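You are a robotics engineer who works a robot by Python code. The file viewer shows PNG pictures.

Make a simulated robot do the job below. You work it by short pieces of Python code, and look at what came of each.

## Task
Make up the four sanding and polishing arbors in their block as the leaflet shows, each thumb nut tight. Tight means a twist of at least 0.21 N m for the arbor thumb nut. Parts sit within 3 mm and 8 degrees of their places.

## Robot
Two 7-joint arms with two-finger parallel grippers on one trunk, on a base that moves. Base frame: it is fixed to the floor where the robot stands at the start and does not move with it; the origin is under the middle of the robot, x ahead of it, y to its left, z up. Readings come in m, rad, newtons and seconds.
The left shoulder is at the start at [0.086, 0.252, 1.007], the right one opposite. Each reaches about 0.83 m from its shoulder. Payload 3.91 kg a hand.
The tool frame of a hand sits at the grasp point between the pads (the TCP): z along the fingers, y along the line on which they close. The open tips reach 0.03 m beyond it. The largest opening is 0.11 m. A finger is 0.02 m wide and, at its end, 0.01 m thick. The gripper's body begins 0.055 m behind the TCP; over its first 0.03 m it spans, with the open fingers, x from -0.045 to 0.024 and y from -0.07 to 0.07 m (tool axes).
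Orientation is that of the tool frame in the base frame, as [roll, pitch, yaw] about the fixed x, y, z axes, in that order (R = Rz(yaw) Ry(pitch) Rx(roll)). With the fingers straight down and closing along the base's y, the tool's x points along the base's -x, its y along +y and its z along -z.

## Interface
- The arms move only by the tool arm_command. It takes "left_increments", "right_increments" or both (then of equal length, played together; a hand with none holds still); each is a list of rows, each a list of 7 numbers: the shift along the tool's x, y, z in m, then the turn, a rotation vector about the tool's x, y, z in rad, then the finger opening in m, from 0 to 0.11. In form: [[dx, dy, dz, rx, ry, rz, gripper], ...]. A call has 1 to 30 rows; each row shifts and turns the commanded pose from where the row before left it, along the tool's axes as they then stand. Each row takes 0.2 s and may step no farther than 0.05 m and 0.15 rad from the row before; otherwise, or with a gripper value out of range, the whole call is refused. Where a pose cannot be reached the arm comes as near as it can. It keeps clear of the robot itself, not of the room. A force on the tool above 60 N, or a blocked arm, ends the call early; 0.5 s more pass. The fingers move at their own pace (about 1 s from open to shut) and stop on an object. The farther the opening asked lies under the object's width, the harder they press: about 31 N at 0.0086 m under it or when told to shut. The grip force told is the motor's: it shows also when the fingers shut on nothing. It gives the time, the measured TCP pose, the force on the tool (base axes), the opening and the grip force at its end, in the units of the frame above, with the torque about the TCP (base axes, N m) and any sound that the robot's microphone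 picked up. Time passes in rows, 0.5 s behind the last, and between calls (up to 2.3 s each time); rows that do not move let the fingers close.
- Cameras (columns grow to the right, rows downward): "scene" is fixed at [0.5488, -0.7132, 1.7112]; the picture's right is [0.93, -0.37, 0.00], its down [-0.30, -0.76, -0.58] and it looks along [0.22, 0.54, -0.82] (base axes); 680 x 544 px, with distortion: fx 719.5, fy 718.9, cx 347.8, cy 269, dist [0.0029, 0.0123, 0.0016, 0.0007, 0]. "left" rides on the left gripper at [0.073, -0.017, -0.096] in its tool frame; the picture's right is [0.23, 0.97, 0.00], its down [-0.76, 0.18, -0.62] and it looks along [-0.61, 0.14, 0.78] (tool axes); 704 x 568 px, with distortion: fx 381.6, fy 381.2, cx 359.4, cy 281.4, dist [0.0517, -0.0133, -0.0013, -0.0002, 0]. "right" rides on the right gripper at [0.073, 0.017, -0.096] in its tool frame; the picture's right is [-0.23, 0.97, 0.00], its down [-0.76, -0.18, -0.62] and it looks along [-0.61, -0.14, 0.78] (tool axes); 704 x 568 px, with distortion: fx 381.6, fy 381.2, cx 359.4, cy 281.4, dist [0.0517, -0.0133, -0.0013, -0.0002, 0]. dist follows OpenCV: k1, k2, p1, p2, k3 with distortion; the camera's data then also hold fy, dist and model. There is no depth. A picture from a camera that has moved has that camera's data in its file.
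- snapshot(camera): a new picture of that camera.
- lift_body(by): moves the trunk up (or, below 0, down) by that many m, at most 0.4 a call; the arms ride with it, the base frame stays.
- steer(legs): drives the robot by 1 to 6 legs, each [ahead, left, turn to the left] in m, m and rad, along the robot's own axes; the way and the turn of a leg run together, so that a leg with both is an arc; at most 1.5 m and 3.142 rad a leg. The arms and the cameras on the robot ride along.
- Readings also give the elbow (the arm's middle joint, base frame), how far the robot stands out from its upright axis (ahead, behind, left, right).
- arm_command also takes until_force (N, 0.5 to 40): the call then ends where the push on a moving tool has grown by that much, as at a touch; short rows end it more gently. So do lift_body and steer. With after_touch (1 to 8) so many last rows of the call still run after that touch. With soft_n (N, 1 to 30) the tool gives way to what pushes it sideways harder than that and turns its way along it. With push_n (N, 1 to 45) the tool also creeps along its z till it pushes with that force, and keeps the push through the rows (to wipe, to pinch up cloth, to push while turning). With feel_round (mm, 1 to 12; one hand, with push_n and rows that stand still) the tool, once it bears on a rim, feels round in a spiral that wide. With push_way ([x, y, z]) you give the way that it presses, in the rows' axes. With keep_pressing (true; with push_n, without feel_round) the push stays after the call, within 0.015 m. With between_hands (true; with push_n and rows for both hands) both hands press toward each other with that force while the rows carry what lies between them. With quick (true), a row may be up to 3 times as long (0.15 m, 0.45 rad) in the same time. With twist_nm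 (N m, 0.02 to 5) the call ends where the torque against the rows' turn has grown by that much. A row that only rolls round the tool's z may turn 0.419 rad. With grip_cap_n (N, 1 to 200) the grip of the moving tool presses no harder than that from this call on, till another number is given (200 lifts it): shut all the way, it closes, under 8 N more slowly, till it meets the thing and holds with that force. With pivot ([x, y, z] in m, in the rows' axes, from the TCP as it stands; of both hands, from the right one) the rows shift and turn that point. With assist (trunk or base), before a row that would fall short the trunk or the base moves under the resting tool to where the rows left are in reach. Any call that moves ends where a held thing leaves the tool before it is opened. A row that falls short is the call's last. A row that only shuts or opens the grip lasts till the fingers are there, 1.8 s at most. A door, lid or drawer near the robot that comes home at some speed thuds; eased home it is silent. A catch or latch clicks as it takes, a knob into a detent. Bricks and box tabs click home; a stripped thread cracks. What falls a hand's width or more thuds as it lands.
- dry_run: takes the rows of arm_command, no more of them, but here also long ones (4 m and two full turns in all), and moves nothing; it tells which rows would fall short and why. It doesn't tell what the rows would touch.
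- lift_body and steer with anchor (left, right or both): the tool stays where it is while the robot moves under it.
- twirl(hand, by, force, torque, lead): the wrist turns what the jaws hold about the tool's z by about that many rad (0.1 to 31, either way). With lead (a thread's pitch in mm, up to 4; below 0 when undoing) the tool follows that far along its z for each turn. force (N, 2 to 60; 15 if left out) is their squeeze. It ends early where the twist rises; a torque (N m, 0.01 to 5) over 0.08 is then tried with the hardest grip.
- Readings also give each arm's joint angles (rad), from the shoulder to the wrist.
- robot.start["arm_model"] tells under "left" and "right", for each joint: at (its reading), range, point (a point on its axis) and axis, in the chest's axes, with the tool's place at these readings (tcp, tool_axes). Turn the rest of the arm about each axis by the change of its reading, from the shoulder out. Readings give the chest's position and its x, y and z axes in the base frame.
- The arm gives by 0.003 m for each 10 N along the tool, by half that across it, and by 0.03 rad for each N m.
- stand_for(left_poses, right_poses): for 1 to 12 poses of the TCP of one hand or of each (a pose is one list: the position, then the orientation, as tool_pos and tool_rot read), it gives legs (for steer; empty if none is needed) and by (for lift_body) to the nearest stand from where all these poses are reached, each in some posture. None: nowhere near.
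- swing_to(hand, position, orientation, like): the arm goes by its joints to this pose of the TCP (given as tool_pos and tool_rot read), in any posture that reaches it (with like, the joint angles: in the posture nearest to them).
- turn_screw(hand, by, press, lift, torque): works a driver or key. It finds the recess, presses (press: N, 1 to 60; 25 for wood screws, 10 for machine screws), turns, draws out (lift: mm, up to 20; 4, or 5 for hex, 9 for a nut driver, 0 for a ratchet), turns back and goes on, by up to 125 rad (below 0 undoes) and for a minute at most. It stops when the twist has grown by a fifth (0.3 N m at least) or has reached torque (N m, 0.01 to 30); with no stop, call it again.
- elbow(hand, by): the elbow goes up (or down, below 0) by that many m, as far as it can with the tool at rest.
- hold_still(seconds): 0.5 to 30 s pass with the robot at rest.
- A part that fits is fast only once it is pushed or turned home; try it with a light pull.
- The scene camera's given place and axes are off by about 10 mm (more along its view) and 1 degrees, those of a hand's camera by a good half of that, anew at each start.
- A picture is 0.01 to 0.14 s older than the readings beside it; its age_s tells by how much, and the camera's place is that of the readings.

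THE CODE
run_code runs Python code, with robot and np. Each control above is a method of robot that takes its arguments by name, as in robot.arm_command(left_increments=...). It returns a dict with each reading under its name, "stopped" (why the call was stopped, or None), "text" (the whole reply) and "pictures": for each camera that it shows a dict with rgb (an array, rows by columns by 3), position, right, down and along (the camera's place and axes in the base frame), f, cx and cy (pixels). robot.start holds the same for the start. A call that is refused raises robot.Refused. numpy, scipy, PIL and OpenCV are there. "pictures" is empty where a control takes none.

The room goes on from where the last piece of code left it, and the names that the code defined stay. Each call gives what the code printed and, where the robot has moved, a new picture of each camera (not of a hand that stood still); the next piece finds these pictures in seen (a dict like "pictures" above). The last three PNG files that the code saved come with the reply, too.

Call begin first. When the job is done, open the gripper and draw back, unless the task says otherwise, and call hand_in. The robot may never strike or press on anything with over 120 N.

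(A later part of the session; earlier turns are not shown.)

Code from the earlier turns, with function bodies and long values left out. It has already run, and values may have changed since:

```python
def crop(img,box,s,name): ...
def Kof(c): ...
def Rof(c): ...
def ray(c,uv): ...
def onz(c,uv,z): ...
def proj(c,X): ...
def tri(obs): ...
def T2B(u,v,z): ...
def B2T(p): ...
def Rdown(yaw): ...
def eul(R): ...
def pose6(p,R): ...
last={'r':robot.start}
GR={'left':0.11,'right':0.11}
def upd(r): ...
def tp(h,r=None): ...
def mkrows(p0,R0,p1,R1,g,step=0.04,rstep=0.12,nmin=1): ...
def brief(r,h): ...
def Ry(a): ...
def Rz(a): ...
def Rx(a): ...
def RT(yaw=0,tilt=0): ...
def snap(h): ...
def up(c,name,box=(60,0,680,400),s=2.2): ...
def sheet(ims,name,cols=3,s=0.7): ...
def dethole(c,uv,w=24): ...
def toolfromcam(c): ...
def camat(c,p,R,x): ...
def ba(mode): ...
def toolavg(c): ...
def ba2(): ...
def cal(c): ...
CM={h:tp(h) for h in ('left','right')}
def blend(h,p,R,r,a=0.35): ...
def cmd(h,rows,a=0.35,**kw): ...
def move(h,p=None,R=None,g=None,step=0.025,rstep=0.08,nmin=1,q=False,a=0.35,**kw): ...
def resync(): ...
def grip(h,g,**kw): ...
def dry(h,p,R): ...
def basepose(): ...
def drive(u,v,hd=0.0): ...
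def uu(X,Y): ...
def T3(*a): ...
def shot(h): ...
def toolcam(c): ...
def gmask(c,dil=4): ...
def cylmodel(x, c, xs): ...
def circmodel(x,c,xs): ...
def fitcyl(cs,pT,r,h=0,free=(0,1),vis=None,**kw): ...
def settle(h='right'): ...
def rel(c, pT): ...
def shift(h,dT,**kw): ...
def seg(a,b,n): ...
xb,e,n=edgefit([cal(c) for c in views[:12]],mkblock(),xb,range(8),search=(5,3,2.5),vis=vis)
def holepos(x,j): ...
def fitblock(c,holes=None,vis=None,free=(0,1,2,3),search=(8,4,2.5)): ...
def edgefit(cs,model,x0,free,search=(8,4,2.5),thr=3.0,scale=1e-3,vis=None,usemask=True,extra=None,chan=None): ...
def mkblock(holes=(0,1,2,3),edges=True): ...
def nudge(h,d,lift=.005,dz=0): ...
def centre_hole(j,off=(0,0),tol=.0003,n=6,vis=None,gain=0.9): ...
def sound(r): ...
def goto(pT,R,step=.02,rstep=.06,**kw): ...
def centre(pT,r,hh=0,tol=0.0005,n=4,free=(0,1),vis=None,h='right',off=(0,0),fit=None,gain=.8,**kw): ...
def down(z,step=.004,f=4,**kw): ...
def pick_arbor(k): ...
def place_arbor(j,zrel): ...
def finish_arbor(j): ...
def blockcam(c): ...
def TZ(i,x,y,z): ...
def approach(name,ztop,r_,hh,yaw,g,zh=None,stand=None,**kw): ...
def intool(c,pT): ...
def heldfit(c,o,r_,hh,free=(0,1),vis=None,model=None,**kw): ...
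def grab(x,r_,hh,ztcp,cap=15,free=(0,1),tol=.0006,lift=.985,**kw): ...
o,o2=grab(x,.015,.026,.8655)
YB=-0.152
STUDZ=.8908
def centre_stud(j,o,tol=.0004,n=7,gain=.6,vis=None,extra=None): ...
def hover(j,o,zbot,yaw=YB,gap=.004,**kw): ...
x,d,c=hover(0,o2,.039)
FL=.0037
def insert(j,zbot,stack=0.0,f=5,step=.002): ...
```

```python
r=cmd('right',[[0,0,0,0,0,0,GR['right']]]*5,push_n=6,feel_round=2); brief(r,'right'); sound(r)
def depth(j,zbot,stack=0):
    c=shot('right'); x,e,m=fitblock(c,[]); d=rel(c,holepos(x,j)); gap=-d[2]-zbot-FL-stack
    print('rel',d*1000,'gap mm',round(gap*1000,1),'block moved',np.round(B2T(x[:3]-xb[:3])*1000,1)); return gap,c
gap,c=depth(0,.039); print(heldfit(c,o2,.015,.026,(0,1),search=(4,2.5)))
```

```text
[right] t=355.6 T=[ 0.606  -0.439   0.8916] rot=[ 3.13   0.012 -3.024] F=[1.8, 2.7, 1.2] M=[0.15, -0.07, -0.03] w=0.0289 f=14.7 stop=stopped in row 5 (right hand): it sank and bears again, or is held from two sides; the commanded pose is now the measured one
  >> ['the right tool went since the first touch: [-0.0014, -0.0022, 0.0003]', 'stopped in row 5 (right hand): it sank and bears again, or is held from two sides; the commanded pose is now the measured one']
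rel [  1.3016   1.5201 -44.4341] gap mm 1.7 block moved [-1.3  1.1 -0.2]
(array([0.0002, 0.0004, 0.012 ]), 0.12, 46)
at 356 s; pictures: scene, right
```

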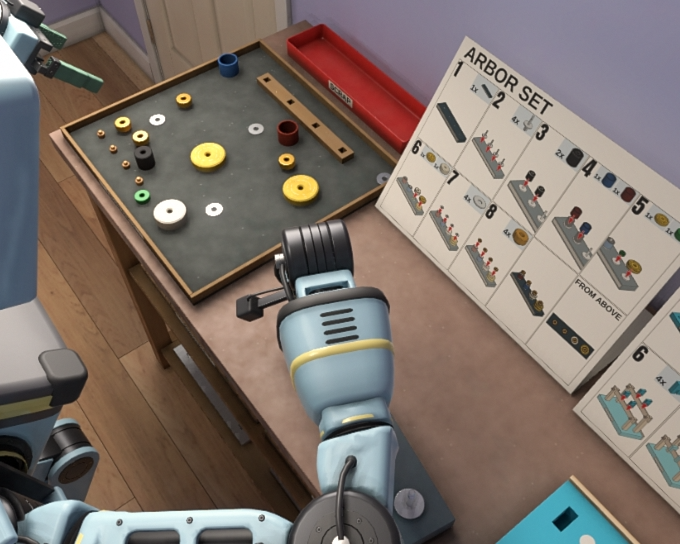

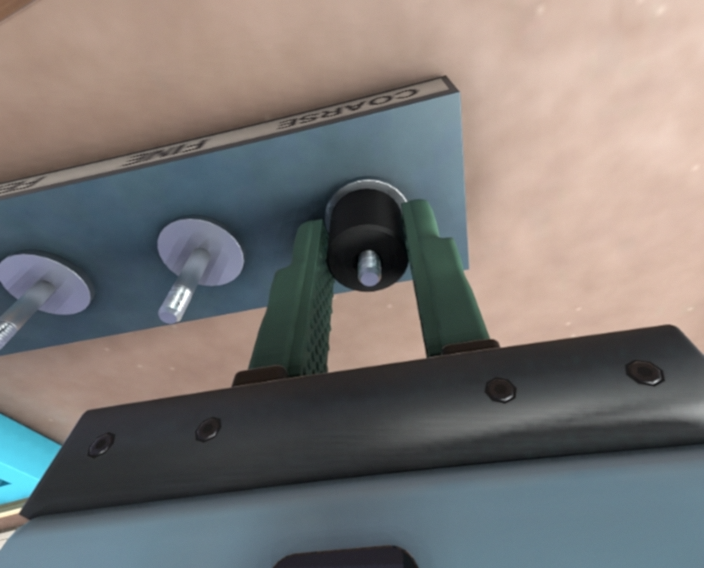

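```python
r=shift('right',(.001,.001,0),q=False)
r=grip('right',0.045); sound(r)
r=shift('right',(0,0,.06),step=.006,until_force=6)
def check(j,r_,ztop,hh,free=(0,1,2)):
    c=shot('right'); x,e,m=fitblock(c,[]); hp=holepos(x,j); vis=[]
    f,e,n=fitcyl([c],hp+[0,0,FL+ztop],r_,hh,free,vis,search=(5,3,2)); print('block',np.round(B2T(x[:3]-xb[:3])*1000,1),round(x[3]*10,4),'part rel. hole',np.round((f[:3]-hp-[0,0,FL])*1000,1),'want z',ztop*1000,e,n); sheet(vis,'b.png',cols=1,s=1.3)
check(0,.015,.027,.026)
```

```text
[right] t=355.9 T=[ 0.6074 -0.4377  0.8906] rot=[ 3.134  0.007 -3.026] F=[-0.5, 1.5, 0.9] M=[0.08, 0.05, -0.01] w=0.0289 f=14.9 stop=None
[right] t=356.5 T=[ 0.6065 -0.4375  0.8895] rot=[ 3.134  0.007 -3.026] F=[0.0, -0.1, -0.7] M=[0.02, -0.01, -0.02] w=0.0449 f=0.0 stop=None
[right] t=359.3 T=[ 0.6084 -0.4374  0.9507] rot=[ 3.134  0.009 -3.026] F=[0.5, -0.3, 0.4] M=[0.03, -0.02, 0.03] w=0.0449 f=0.0 stop=None
block [ 0.2  1.5 -0.3] -0.1506 part rel. hole [ 0.2 -0.9 27.3] want z 27.0 0.13 72
at 359 s; pictures: scene, right, b.png
```

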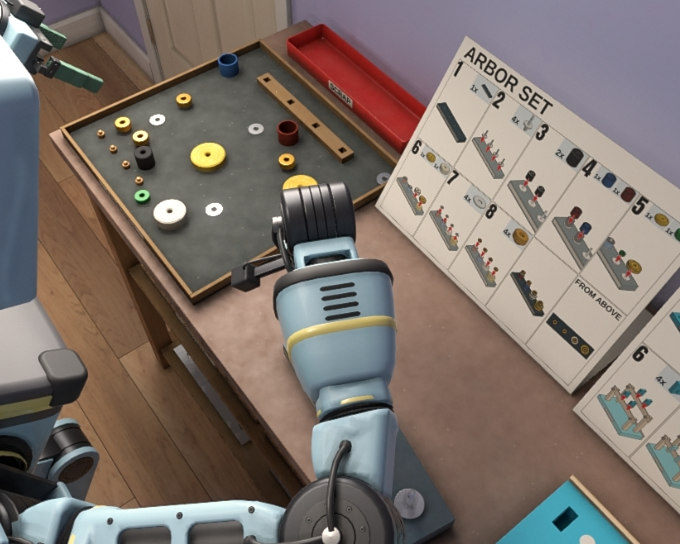

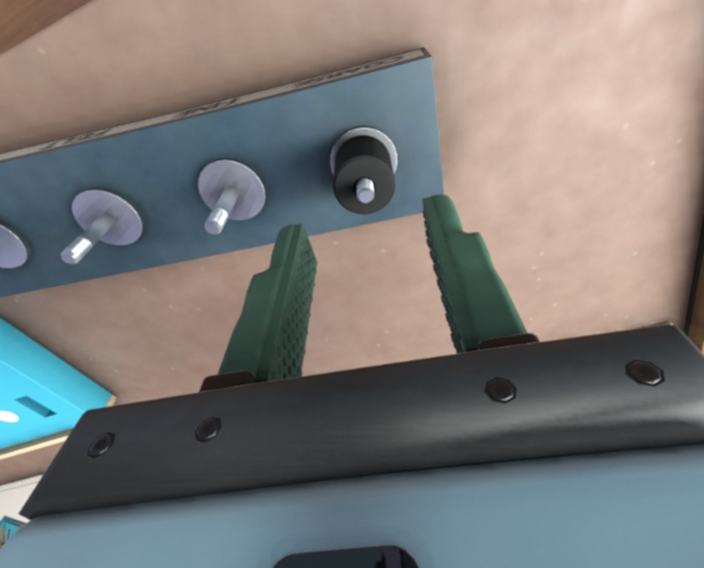

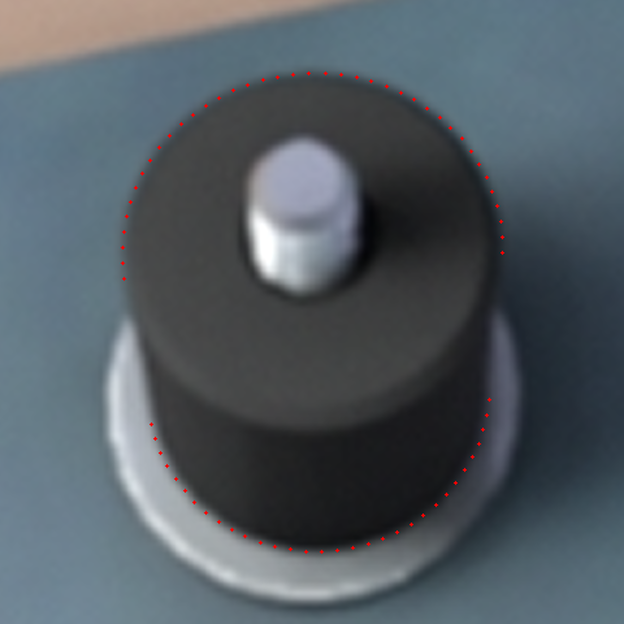

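```python
def park():
    bu,bv=basepose()[0]; goto((bu+.48,bv-.2,.99),RT(0,0),q=True)
xb[:3]=T2B(.5915,-.5492,.8473); xb[3]=-.0151
park()
x=approach('drumB',.8525,.015,.026,0.2,.044,stand=(.10,.25))
o,o2=grab(x,.015,.026,.8655)
zb=o2[2]+.027
x,d,c=hover(1,o2,zb)
gap=insert(1,zb,f=7)
```

```text
base (array([0.0961, 0.2485]), 0.274) None
  seen [0.589  0.0463 0.8525 0.015 ] 0.24 72 rel mm [ -1.58   2.1  -47.91]
  seen [0.5884 0.0462 0.8525 0.015 ] 0.25 72 rel mm [  0.42   0.29 -48.79]
[right] t=371.5 T=[0.5902 0.0469 0.8663] rot=[-3.138  0.    -2.678] F=[-1.2, 0.6, -0.3] M=[0.02, -0.02, -0.02] w=0.0441 f=0.1 stop=None
  seen [0.589  0.0475 0.8525 0.015 ] 0.4 72 rel mm [ -0.39   1.46 -13.09]
  seen [0.5903 0.0467 0.8525 0.015 ] 0.51 72 rel mm [  0.91   0.16 -13.9 ]
  seen [0.589  0.0469 0.8525 0.015 ] 0.5 67 rel mm [ -0.31  -1.02 -13.1 ]
  seen [0.5875 0.0464 0.8525 0.015 ] 0.26 70 rel mm [ -1.94  -0.21 -11.12]
before [ 1.9502  0.2121 11.1197]
[right] t=375.8 T=[0.5901 0.0469 0.8632] rot=[-3.137  0.001 -2.679] F=[-0.1, 0.5, -0.1] M=[0.02, 0.04, 0.01] w=0.0285 f=13.1 stop=None
[right] t=377.5 T=[0.5889 0.0471 0.8791] rot=[-3.137  0.001 -2.679] F=[0.4, 0.2, -1.2] M=[-0.01, -0.01, -0.03] w=0.0285 f=13.0 stop=None
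[right] t=379.3 T=[0.5879 0.0491 0.9842] rot=[-3.137  0.003 -2.679] F=[-0.2, 1.4, 0.2] M=[0.01, 0.01, -0.01] w=0.0285 f=12.8 stop=None
held [ 0.669   0.4566 11.1197] 0.28 46
base (array([ 0.1079, -0.3064]), 0.259) None
[right] t=389.6 T=[ 0.5966 -0.5117  0.9346] rot=[ 3.141 -0.005 -3.032] F=[-0.3, -0.4, -0.1] M=[-0.01, 0.0, -0.03] w=0.0285 f=12.9 stop=None
  stud [ 0.5973 -0.5114  0.8471] yaw -0.1521 0.09 128 rel mm [  1.02  -0.02 -86.9 ]
  stud [ 0.597  -0.5123  0.8463] yaw -0.1529 0.07 126 rel mm [  0.06  -0.57 -85.35]
  stud [ 0.5971 -0.5123  0.8478] yaw -0.1529 0.08 127 rel mm [  0.34  -0.88 -86.3 ]
  stud [ 0.5969 -0.5119  0.8469] yaw -0.1531 0.09 129 rel mm [  0.66   0.13 -86.19]
  stud [ 0.5966 -0.5117  0.8471] yaw -0.1528 0.09 128 rel mm [  0.26   0.34 -85.88]
  stud [ 0.597  -0.512   0.8472] yaw -0.1532 0.09 127 rel mm [ -0.5   -1.01 -85.92]
  stud [ 0.5973 -0.5117  0.8468] yaw -0.1528 0.09 127 rel mm [ -0.08   0.13 -85.79]
[right] t=401.7 T=[ 0.598  -0.5125  0.8912] rot=[ 3.141 -0.005 -3.032] F=[0.0, 0.8, 0.8] M=[-0.01, 0.0, -0.03] w=0.0285 f=12.8 stop=stopped in row 25 (right hand): the force on the tool changed by as much as was asked; the commanded pose now lies on the row's line, as far along as the tool got
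rel [ -1.0384   0.858  -43.6016] gap mm 1.8 by reading 2.1
at 402 s; pictures: scene, right, left, a.png
```

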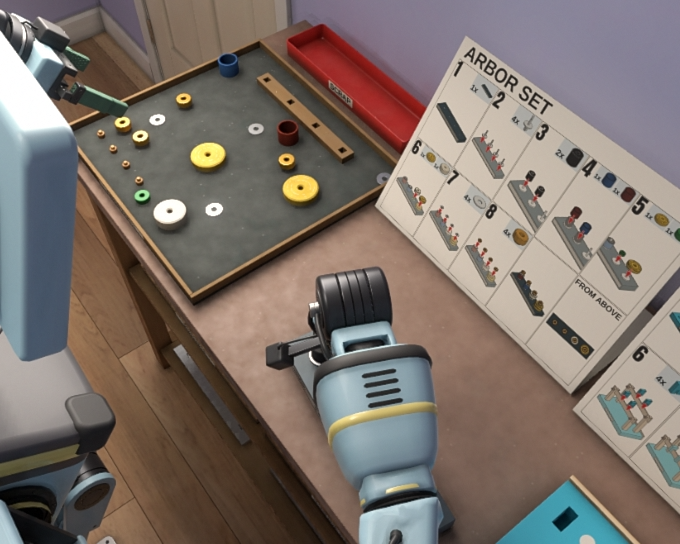

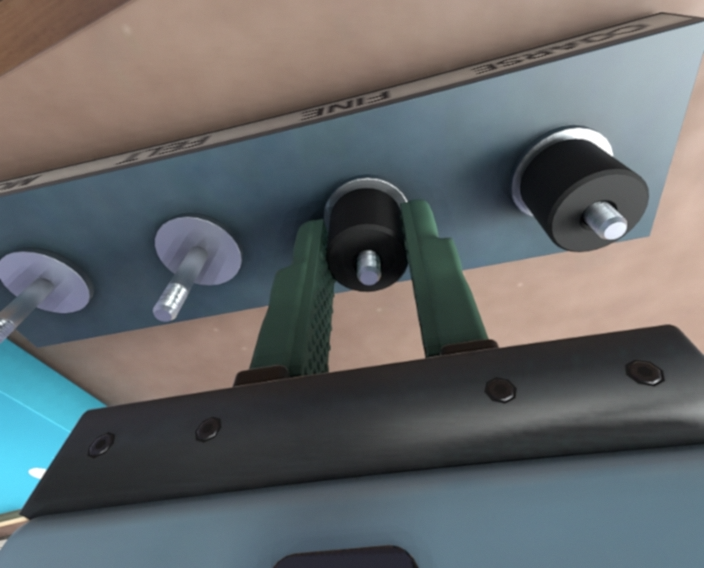

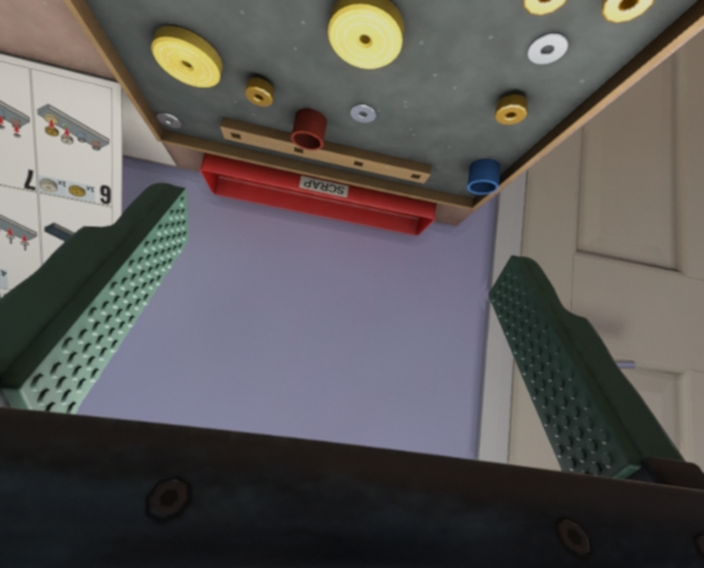

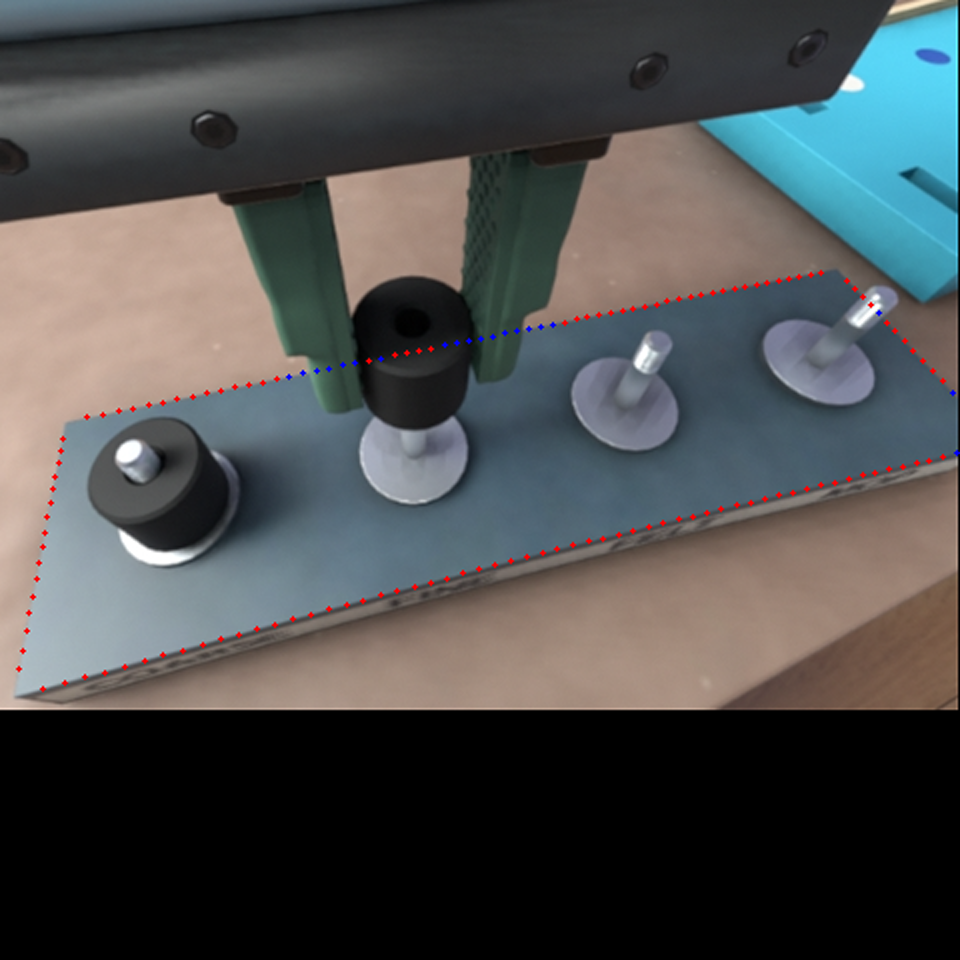

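```python
def release(g,up_=.06):
    r=grip('right',g); sound(r)
    r=shift('right',(0,0,up_),step=.006,until_force=6); return r
release(.045); check(1,.015,.027,.026)
park()
x=approach('red',.852,.018,.027,0.0,.054,stand=(.20,.16))
c=shot('right'); print(fitcyl([c],x[:3],.018,.027,(0,1,3,4)))
```

```text
[right] t=402.2 T=[ 0.5993 -0.5116  0.8917] rot=[ 3.141 -0.005 -3.032] F=[0.2, -0.1, 0.6] M=[-0.02, -0.02, 0.02] w=0.0445 f=0.1 stop=None
[right] t=405.1 T=[ 0.5968 -0.5123  0.9518] rot=[ 3.139 -0.005 -3.032] F=[-0.9, -0.1, 0.1] M=[0.02, 0.01, 0.04] w=0.0445 f=0.1 stop=None
block [-0.3 -0.5  0.7] -0.1529 part rel. hole [ 0.7 -0.8 27.5] want z 27.0 0.12 72
base (array([0.2034, 0.1657]), 0.25) None
  seen [ 0.8163 -0.0446  0.852   0.018 ] 0.11 72 rel mm [ -0.7    0.97 -49.64]
  seen [ 0.8156 -0.0444  0.852   0.018 ] 0.24 72 rel mm [ -1.14  -0.6  -48.99]
  seen [ 0.8163 -0.044   0.852   0.018 ] 0.15 72 rel mm [  0.43   0.47 -49.2 ]
(array([ 0.814 , -0.0436,  0.852 ,  0.0174,  0.0219]), 0.25, 70)
at 417 s; pictures: scene, right, left, b.png, a.png
```

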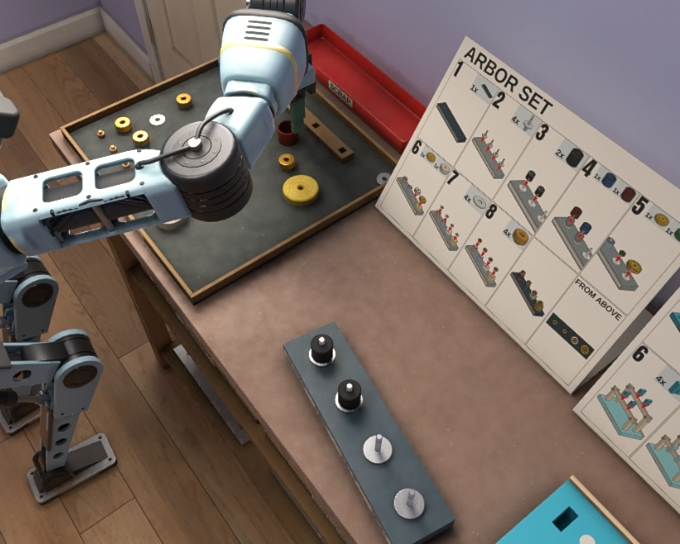

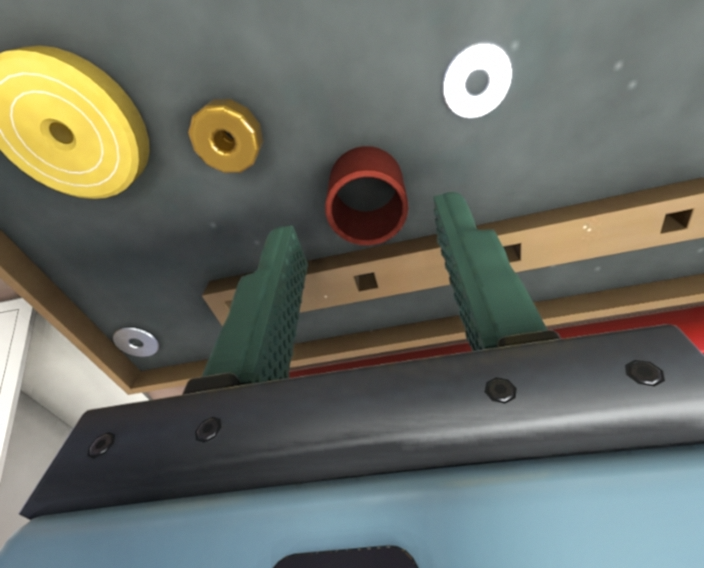

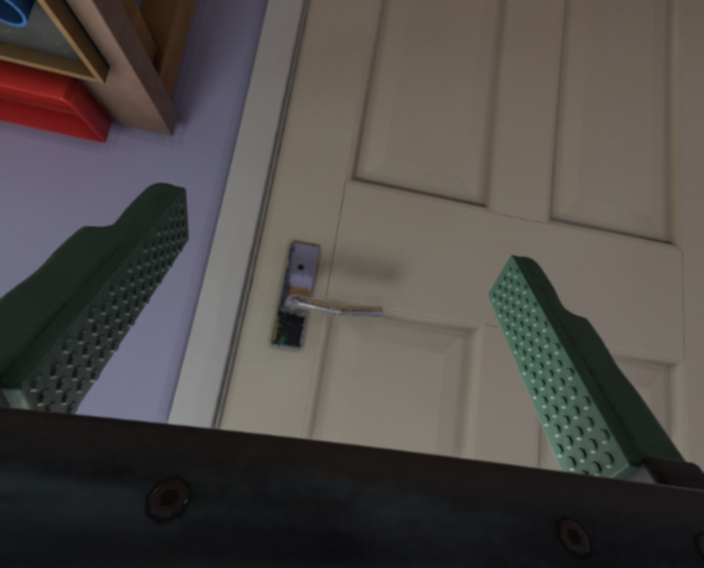

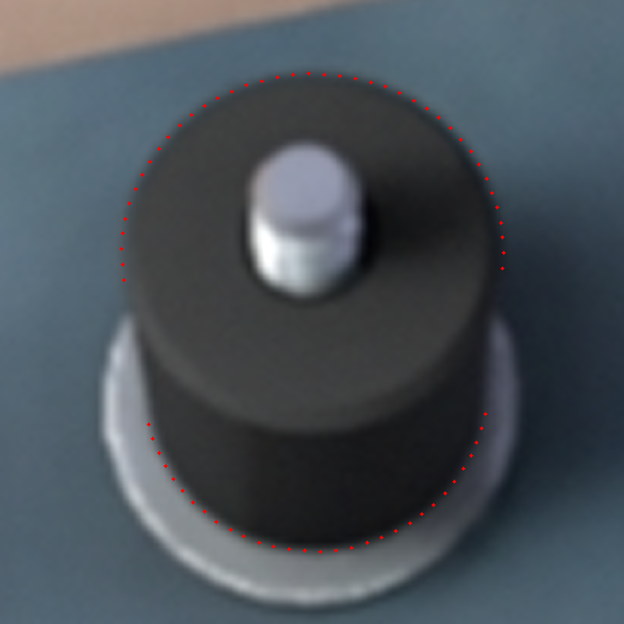

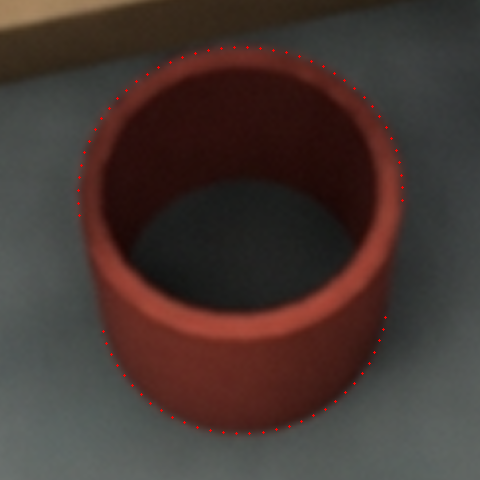

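```python
x=np.array([.8163,-.044,.852])
o,o2=grab(x,.018,.027,.8655,cap=13,search_=None) if False else (None,None)
def grab(x,r_,hh,ztcp,cap=15,free=(0,1),tol=.0006,lift=.985,s1=(5,3,2),s2=(3,2),**kw):
    r=down(ztcp); assert not r['stopped']
    vis=[]; x,d,c=centre(x,r_,hh,vis=vis,n=4,tol=tol,free=free,search=s1,gain=.6,**kw); o=intool(c,x); print('before',o*1000)
    r=grip('right',0.0,grip_cap_n=cap); assert abs(r['right_grip_width']-2*r_)<.005
    r=shift('right',(0,0,.015),step=.003,until_force=8); assert not r['stopped']
    r=shift('right',(0,0,lift-CM['right'][0][2]),step=.015)
    c=shot('right'); o[1]=.0003; o2,e,n=heldfit(c,o,r_,hh,(0,1),vis,search=s2,**kw); print('held',o2*1000,e,n,'z free',heldfit(c,o2,r_,hh,(0,1,2),search=(2,2),**kw)); sheet(vis[-2:],'b.png',cols=2,s=1)
    return o,o2
o,o2=grab(x,.018,.027,.8655,cap=13)
```

```text
[right] t=419.2 T=[ 0.8147 -0.0425  0.8653] rot=[-3.139 -0.001 -2.878] F=[0.9, -0.3, 0.0] M=[0.0, -0.02, -0.04] w=0.0537 f=0.1 stop=None
  seen [ 0.8151 -0.0435  0.852   0.018 ] 0.22 72 rel mm [  0.83  -0.71 -12.57]
  seen [ 0.8156 -0.0437  0.852   0.018 ] 0.38 72 rel mm [ -0.1   -0.2  -12.77]
before [ 0.0985 -0.1808 12.7713]
[right] t=421.8 T=[ 0.816  -0.0428  0.8648] rot=[ 3.14   0.004 -2.879] F=[-0.8, -0.7, 0.8] M=[-0.03, 0.02, -0.01] w=0.0352 f=11.4 stop=None
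[right] t=423.4 T=[ 0.8173 -0.0448  0.8814] rot=[ 3.14   0.004 -2.879] F=[0.6, -0.1, -1.1] M=[0.04, 0.0, -0.03] w=0.0352 f=11.5 stop=None
[right] t=425.3 T=[ 0.8156 -0.0454  0.9857] rot=[ 3.138  0.006 -2.879] F=[0.3, -0.2, 0.4] M=[0.02, -0.03, 0.01] w=0.0352 f=11.3 stop=None
held [-0.6218  0.2187 12.7713] 0.28 48 z free (array([-0.0004,  0.0003,  0.0124]), 0.26, 48)
at 425 s; pictures: scene, right, b.png
```

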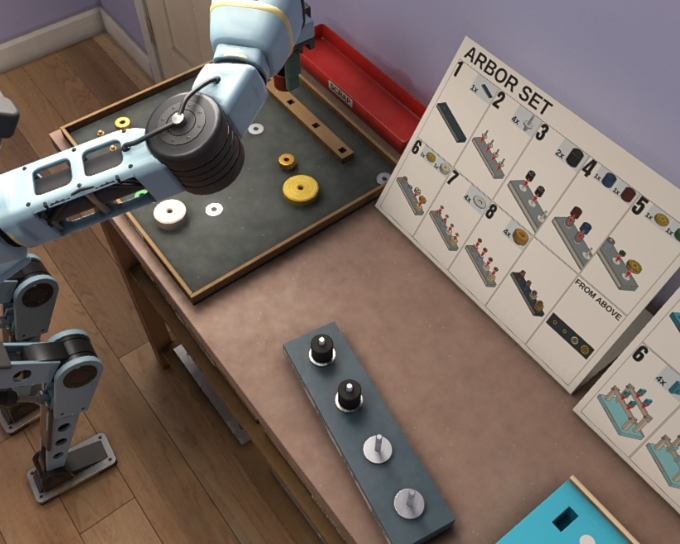

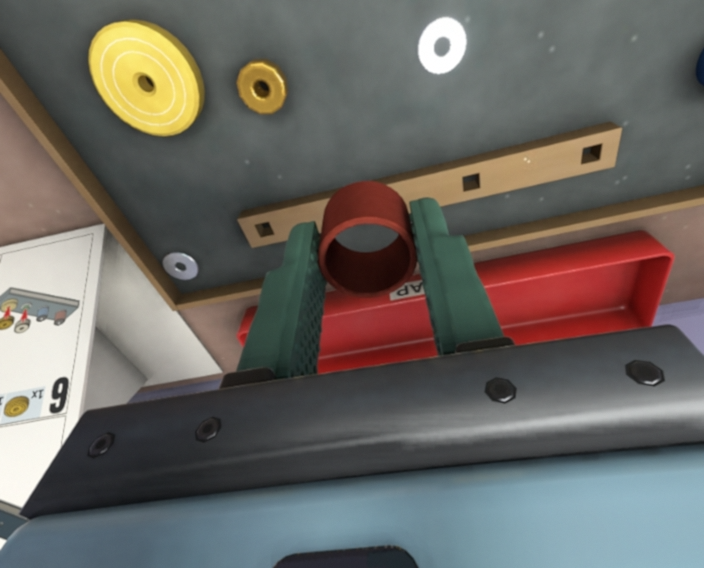

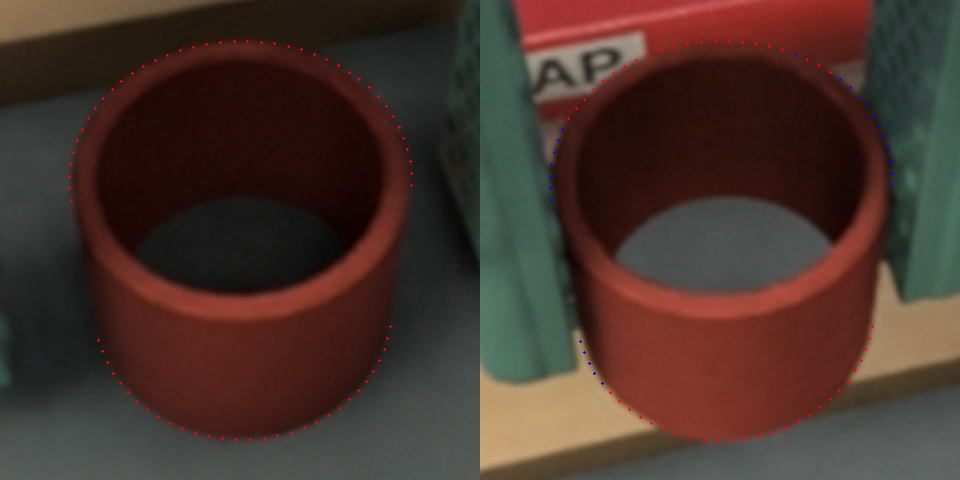

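```python
zb=.0405; oo=np.array([0.0,.0005,zb])
x,d,c=hover(0,oo,zb,tol=.0008)
r=down(xb[2]+FL+.028+.004+zb,step=.003); assert not r['stopped']
x,d,c=centre_stud(0,oo)
gap=insert(0,zb,f=7)
```

```text
base (array([ 0.1012, -0.2238]), 0.243) None
[right] t=434.7 T=[ 0.6095 -0.4367  0.9342] rot=[-3.14   0.003 -3.033] F=[0.1, 0.6, -0.6] M=[-0.05, 0.03, 0.03] w=0.0352 f=11.5 stop=None
  stud [ 0.608  -0.436   0.8466] yaw -0.1526 0.06 101 rel mm [ -1.51   0.53 -87.74]
  stud [ 0.6081 -0.4365  0.8463] yaw -0.1525 0.07 103 rel mm [  0.14   0.07 -89.12]
[right] t=436.9 T=[ 0.608  -0.4371  0.9253] rot=[-3.14   0.001 -3.033] F=[-0.7, -0.1, -0.4] M=[0.01, -0.02, 0.0] w=0.0352 f=11.2 stop=None
  stud [ 0.6082 -0.4368  0.8464] yaw -0.1515 0.08 95 rel mm [ -0.64   0.11 -78.65]
  stud [ 0.6089 -0.4363  0.8473] yaw -0.1523 0.08 92 rel mm [  0.37   0.36 -77.66]
  stud [ 0.6085 -0.4363  0.8476] yaw -0.1517 0.09 93 rel mm [ -0.47   0.7  -76.72]
  stud [ 0.6079 -0.4364  0.8465] yaw -0.1525 0.08 94 rel mm [ -0.4   -0.1  -78.03]
  stud [ 0.6078 -0.4367  0.8467] yaw -0.1529 0.07 94 rel mm [ -0.34  -0.56 -77.94]
  stud [ 0.6088 -0.436   0.847 ] yaw -0.1525 0.07 90 rel mm [  0.34   0.11 -77.17]
[right] t=446.4 T=[ 0.607  -0.4363  0.8906] rot=[-3.14   0.003 -3.033] F=[1.0, -0.9, 2.3] M=[0.04, -0.02, 0.02] w=0.0352 f=11.5 stop=None
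rel [  0.0714   1.0113 -43.53  ] gap mm -0.7 by reading -0.9
at 446 s; pictures: scene, right, left, a.png
```

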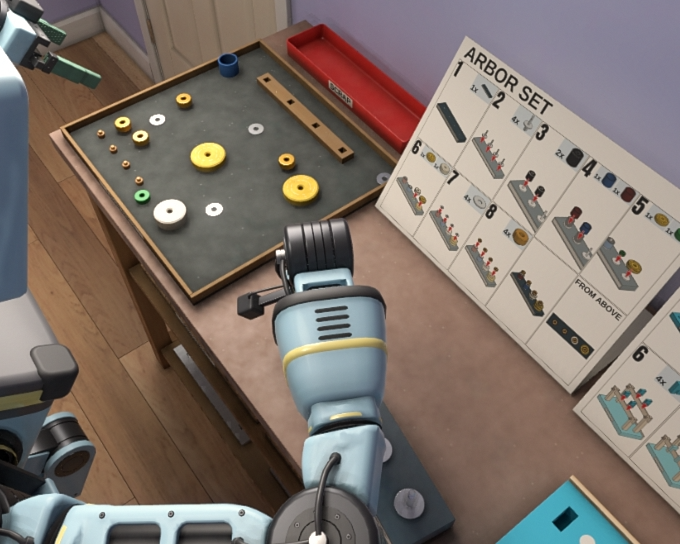

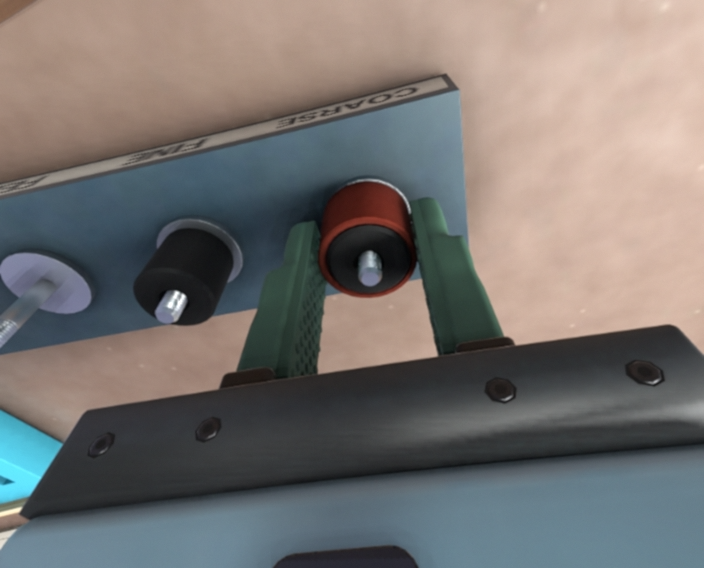

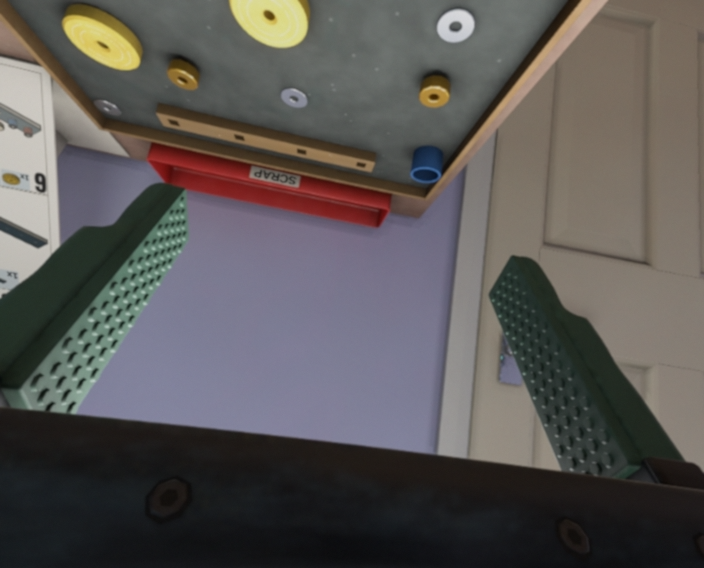

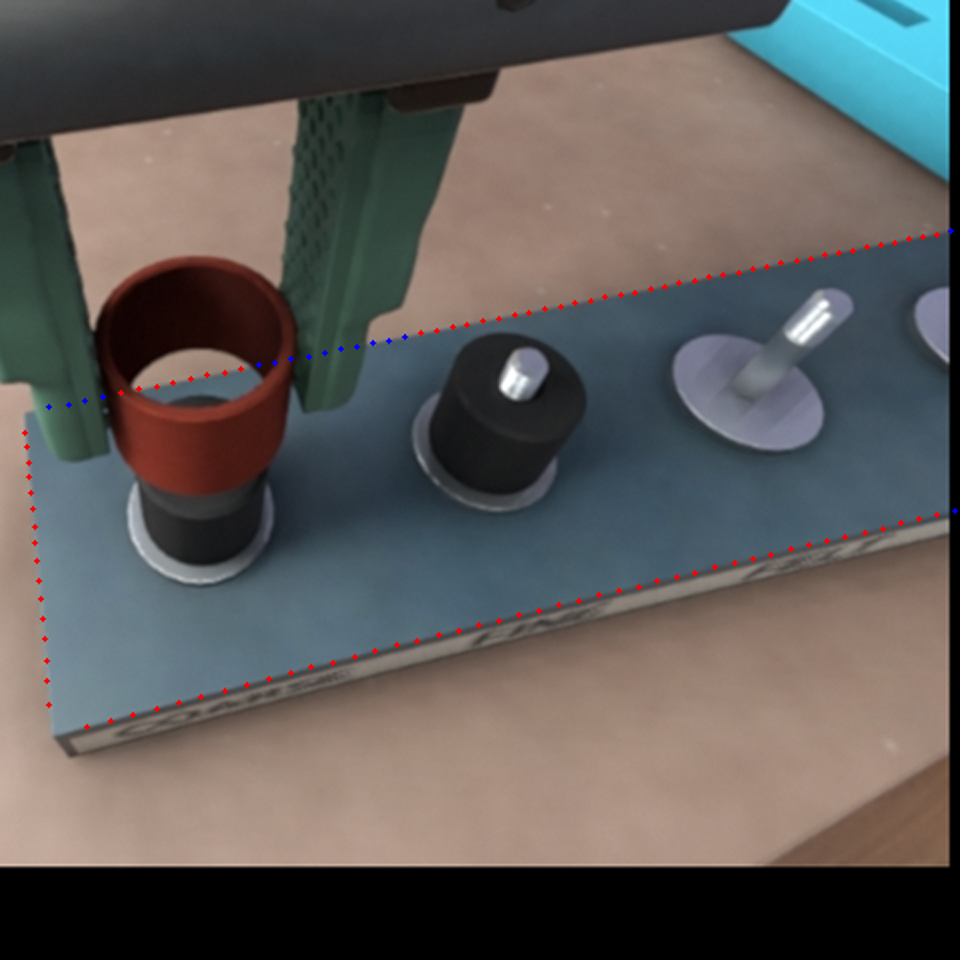

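```python
r=shift('right',(0,0,-.002),step=.001,until_force=3)
release(.05); check(0,.018,.0275,.027)
park()
x=approach('blue',.852,.018,.027,-1.57,.054,stand=(.20,.38),search=(6,3,2))
o,o2=grab(x,.018,.027,.8655,cap=13)
```

```text
[right] t=447.6 T=[ 0.607  -0.4365  0.8907] rot=[-3.14   0.003 -3.033] F=[0.3, -0.3, 0.1] M=[0.01, 0.01, -0.03] w=0.0352 f=11.1 stop=stopped in row 3 (right hand): the force on the tool changed by as much as was asked; the commanded pose now lies on the row's line, as far along as the tool got
[right] t=448.1 T=[ 0.6067 -0.4362  0.8916] rot=[-3.14   0.003 -3.033] F=[-0.5, -0.3, -0.7] M=[0.01, 0.01, 0.02] w=0.0503 f=0.1 stop=None
[right] t=451.0 T=[ 0.6075 -0.4372  0.9509] rot=[-3.14   0.003 -3.033] F=[0.1, 0.0, -0.2] M=[0.0, 0.01, -0.03] w=0.0503 f=0.0 stop=None
block [-0.   0.9  0.7] -0.1521 part rel. hole [ 0.6 -1.3 26.1] want z 27.5 0.13 72
base (array([0.2067, 0.3876]), 0.262) None
  seen [0.8279 0.1712 0.852  0.018 ] 0.13 72 rel mm [ -1.17  -1.24 -48.54]
  seen [0.8271 0.1712 0.852  0.018 ] 0.13 72 rel mm [ -0.91  -0.45 -50.58]
  seen [0.8273 0.1718 0.852  0.018 ] 0.23 72 rel mm [  0.3    1.07 -50.97]
[right] t=470.0 T=[0.8267 0.1724 0.8682] rot=[-3.141  0.003  1.836] F=[0.0, 0.8, -0.6] M=[-0.01, 0.01, -0.02] w=0.0541 f=0.0 stop=None
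  seen [0.8277 0.1722 0.852  0.018 ] 0.27 72 rel mm [  0.64   0.24 -15.93]
  seen [0.8269 0.1721 0.852  0.018 ] 0.24 72 rel mm [  0.25   1.85 -15.03]
  seen [0.8269 0.1727 0.852  0.018 ] 0.22 72 rel mm [  0.1    0.2  -14.91]
before [ 0.2434  0.0917 14.9115]
[right] t=473.5 T=[0.8278 0.1712 0.8668] rot=[-3.141  0.003  1.836] F=[-0.2, 0.1, 0.1] M=[-0.03, -0.04, 0.0] w=0.035 f=11.9 stop=None
[right] t=475.2 T=[0.8283 0.1727 0.8809] rot=[-3.141  0.003  1.838] F=[0.2, -1.4, -0.6] M=[0.0, -0.01, -0.01] w=0.035 f=11.8 stop=None
[right] t=477.0 T=[0.8266 0.1706 0.9853] rot=[-3.141  0.003  1.836] F=[0.4, 0.6, -0.8] M=[-0.02, 0.0, 0.02] w=0.035 f=12.0 stop=None
held [ 0.3706  0.2604 14.9115] 0.22 51 z free (array([0.0007, 0.0003, 0.0144]), 0.1, 51)
at 477 s; pictures: scene, right, left, a.png, b.png
```

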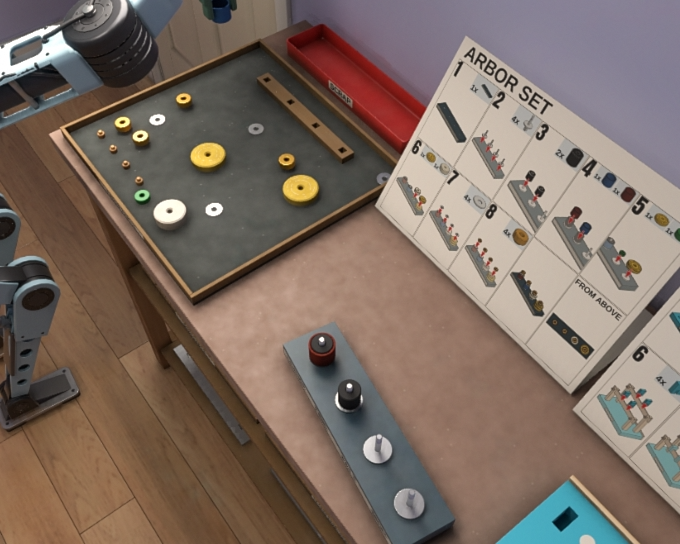

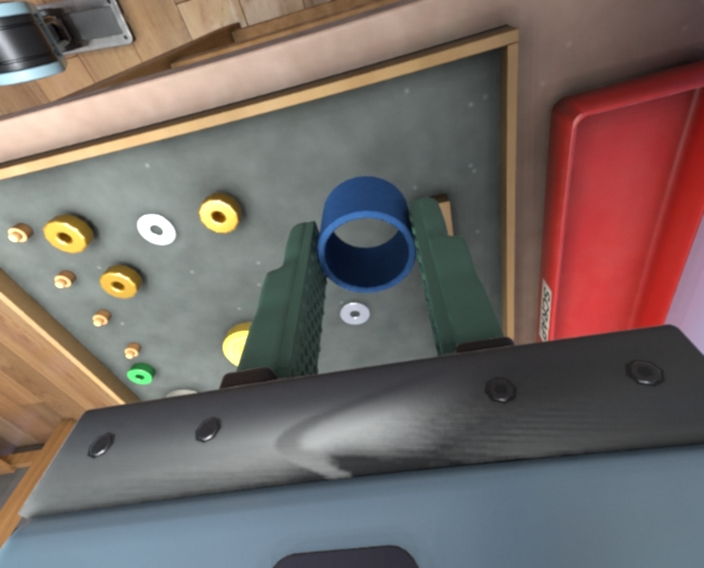

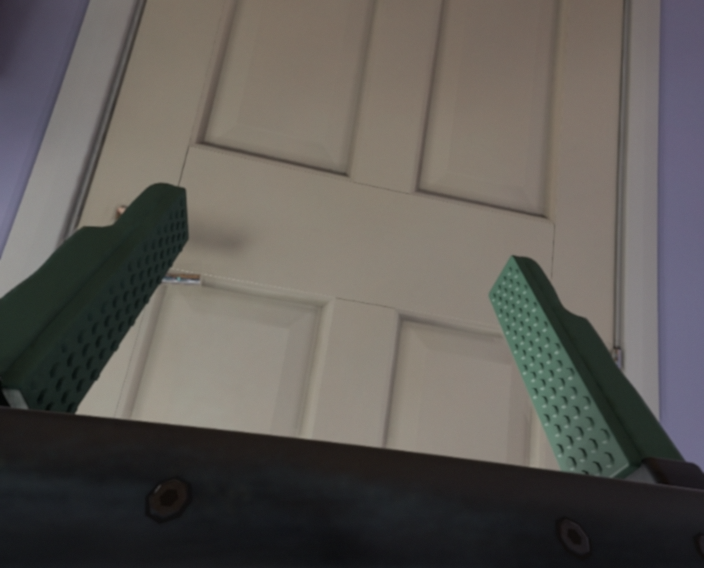

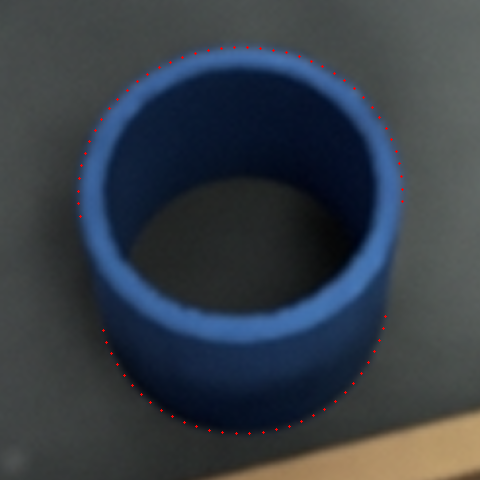

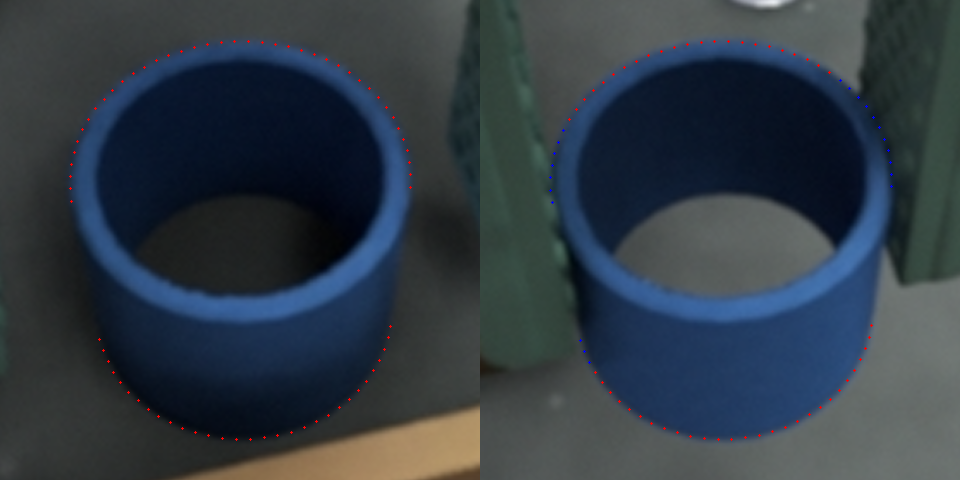

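```python
zb=.0418; oo=np.array([0.0005,.0007,zb])
x,d,c=hover(1,oo,zb,tol=.0008)
r=down(xb[2]+FL+.028+.004+zb,step=.003); assert not r['stopped']
x,d,c=centre_stud(1,oo)
gap=insert(1,zb,f=7)
if gap<.002:
    if not last['r']['stopped']: r=shift('right',(0,0,-.002),step=.001,until_force=3)
    release(.05); check(1,.018,.0265,.026)
```

```text
base (array([ 0.0978, -0.3124]), 0.253) None
[right] t=492.0 T=[ 0.5978 -0.5093  0.9361] rot=[-3.139 -0.002 -3.031] F=[-0.3, 0.2, 0.0] M=[0.02, -0.01, 0.01] w=0.035 f=11.3 stop=None
  stud [ 0.5973 -0.5111  0.8471] yaw -0.152 0.1 128 rel mm [  0.19  -1.27 -88.95]
  stud [ 0.5975 -0.5113  0.8475] yaw -0.1514 0.09 129 rel mm [  0.46  -1.27 -89.72]
  stud [ 0.5974 -0.5117  0.8478] yaw -0.1512 0.13 129 rel mm [  0.46  -0.12 -87.46]
[right] t=495.9 T=[ 0.5986 -0.5129  0.9256] rot=[-3.139  0.    -3.031] F=[0.1, 0.6, -0.6] M=[0.04, 0.0, 0.01] w=0.035 f=11.7 stop=None
  stud [ 0.5973 -0.5129  0.8476] yaw -0.152 0.11 120 rel mm [ -0.34  -0.55 -78.02]
  stud [ 0.5971 -0.5124  0.8473] yaw -0.1518 0.09 115 rel mm [  1.09   0.09 -77.87]
  stud [ 0.5967 -0.5112  0.8466] yaw -0.1514 0.13 121 rel mm [ -1.19   0.26 -78.28]
  stud [ 0.5971 -0.5122  0.8469] yaw -0.1514 0.09 119 rel mm [  0.36   0.54 -78.39]
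  stud [ 0.5967 -0.5125  0.847 ] yaw -0.1512 0.11 118 rel mm [  0.1    0.12 -78.97]
[right] t=501.9 T=[ 0.5975 -0.5134  0.9224] rot=[-3.139 -0.002 -3.031] F=[-0.9, 0.7, 0.7] M=[0.0, 0.0, -0.03] w=0.035 f=12.0 stop=stopped in row 5 (right hand): the force on the tool changed by as much as was asked; the commanded pose now lies on the row's line, as far along as the tool got
rel [ -0.8908   1.7035 -74.1125] gap mm 28.6 by reading 29.6
at 502 s; pictures: scene, right, left, a.png
```

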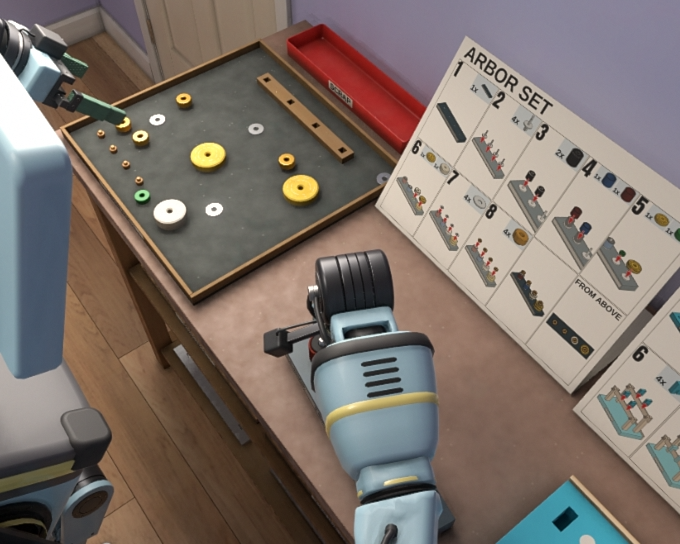

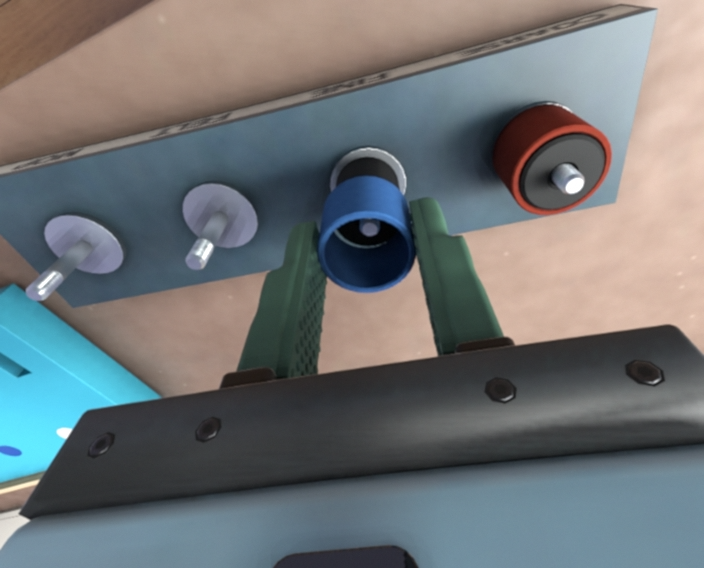

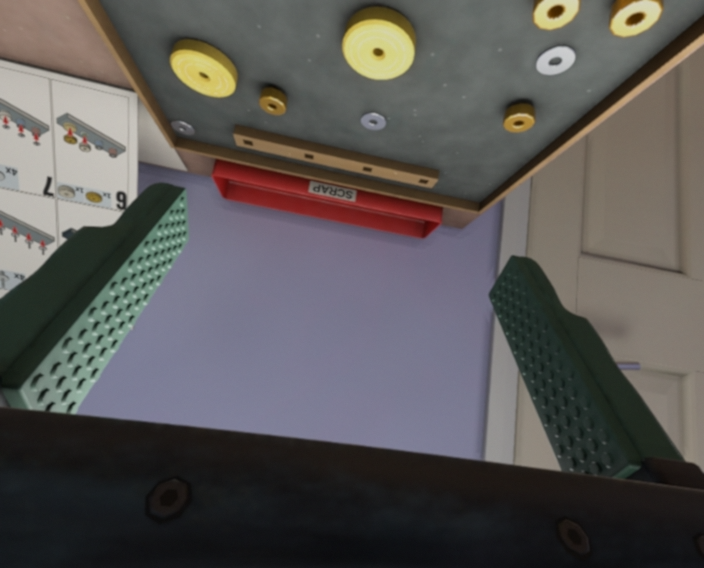

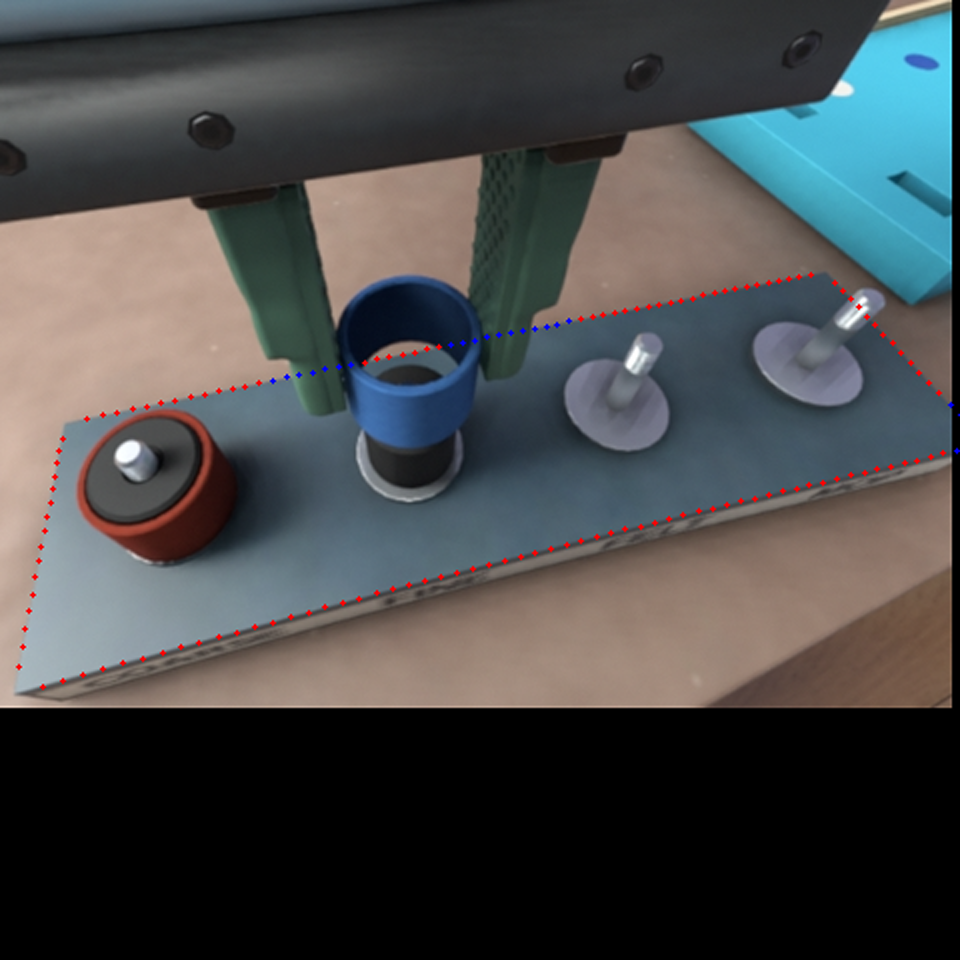

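```python
r=shift('right',(-.0004,.0009,.002),a=0)
oo=np.array([0.0005,.0005,zb])
x,d,c=centre_stud(1,oo)
gap=insert(1,zb,f=7)
if gap<.002:
    if not last['r']['stopped']: r=shift('right',(0,0,-.002),step=.001,until_force=3)
    release(.05); check(1,.018,.0265,.026)
```

```text
[right] t=502.4 T=[ 0.5963 -0.512   0.9236] rot=[-3.139  0.    -3.031] F=[0.6, 0.5, -0.3] M=[0.03, -0.01, -0.03] w=0.035 f=12.0 stop=None
  stud [ 0.5965 -0.5109  0.8479] yaw -0.1509 0.11 117 rel mm [  0.2    0.73 -75.79]
  stud [ 0.5969 -0.5119  0.8463] yaw -0.1508 0.12 118 rel mm [  0.26  -0.09 -76.91]
[right] t=505.1 T=[ 0.5976 -0.5108  0.9226] rot=[-3.137  0.003 -3.032] F=[0.4, -0.8, -0.1] M=[-0.03, -0.02, -0.01] w=0.035 f=11.7 stop=stopped in row 5 (right hand): the force on the tool changed by as much as was asked; the commanded pose now lies on the row's line, as far along as the tool got
rel [ -0.2402  -0.1949 -73.4684] gap mm 28.0 by reading 29.8
at 505 s; pictures: scene
```

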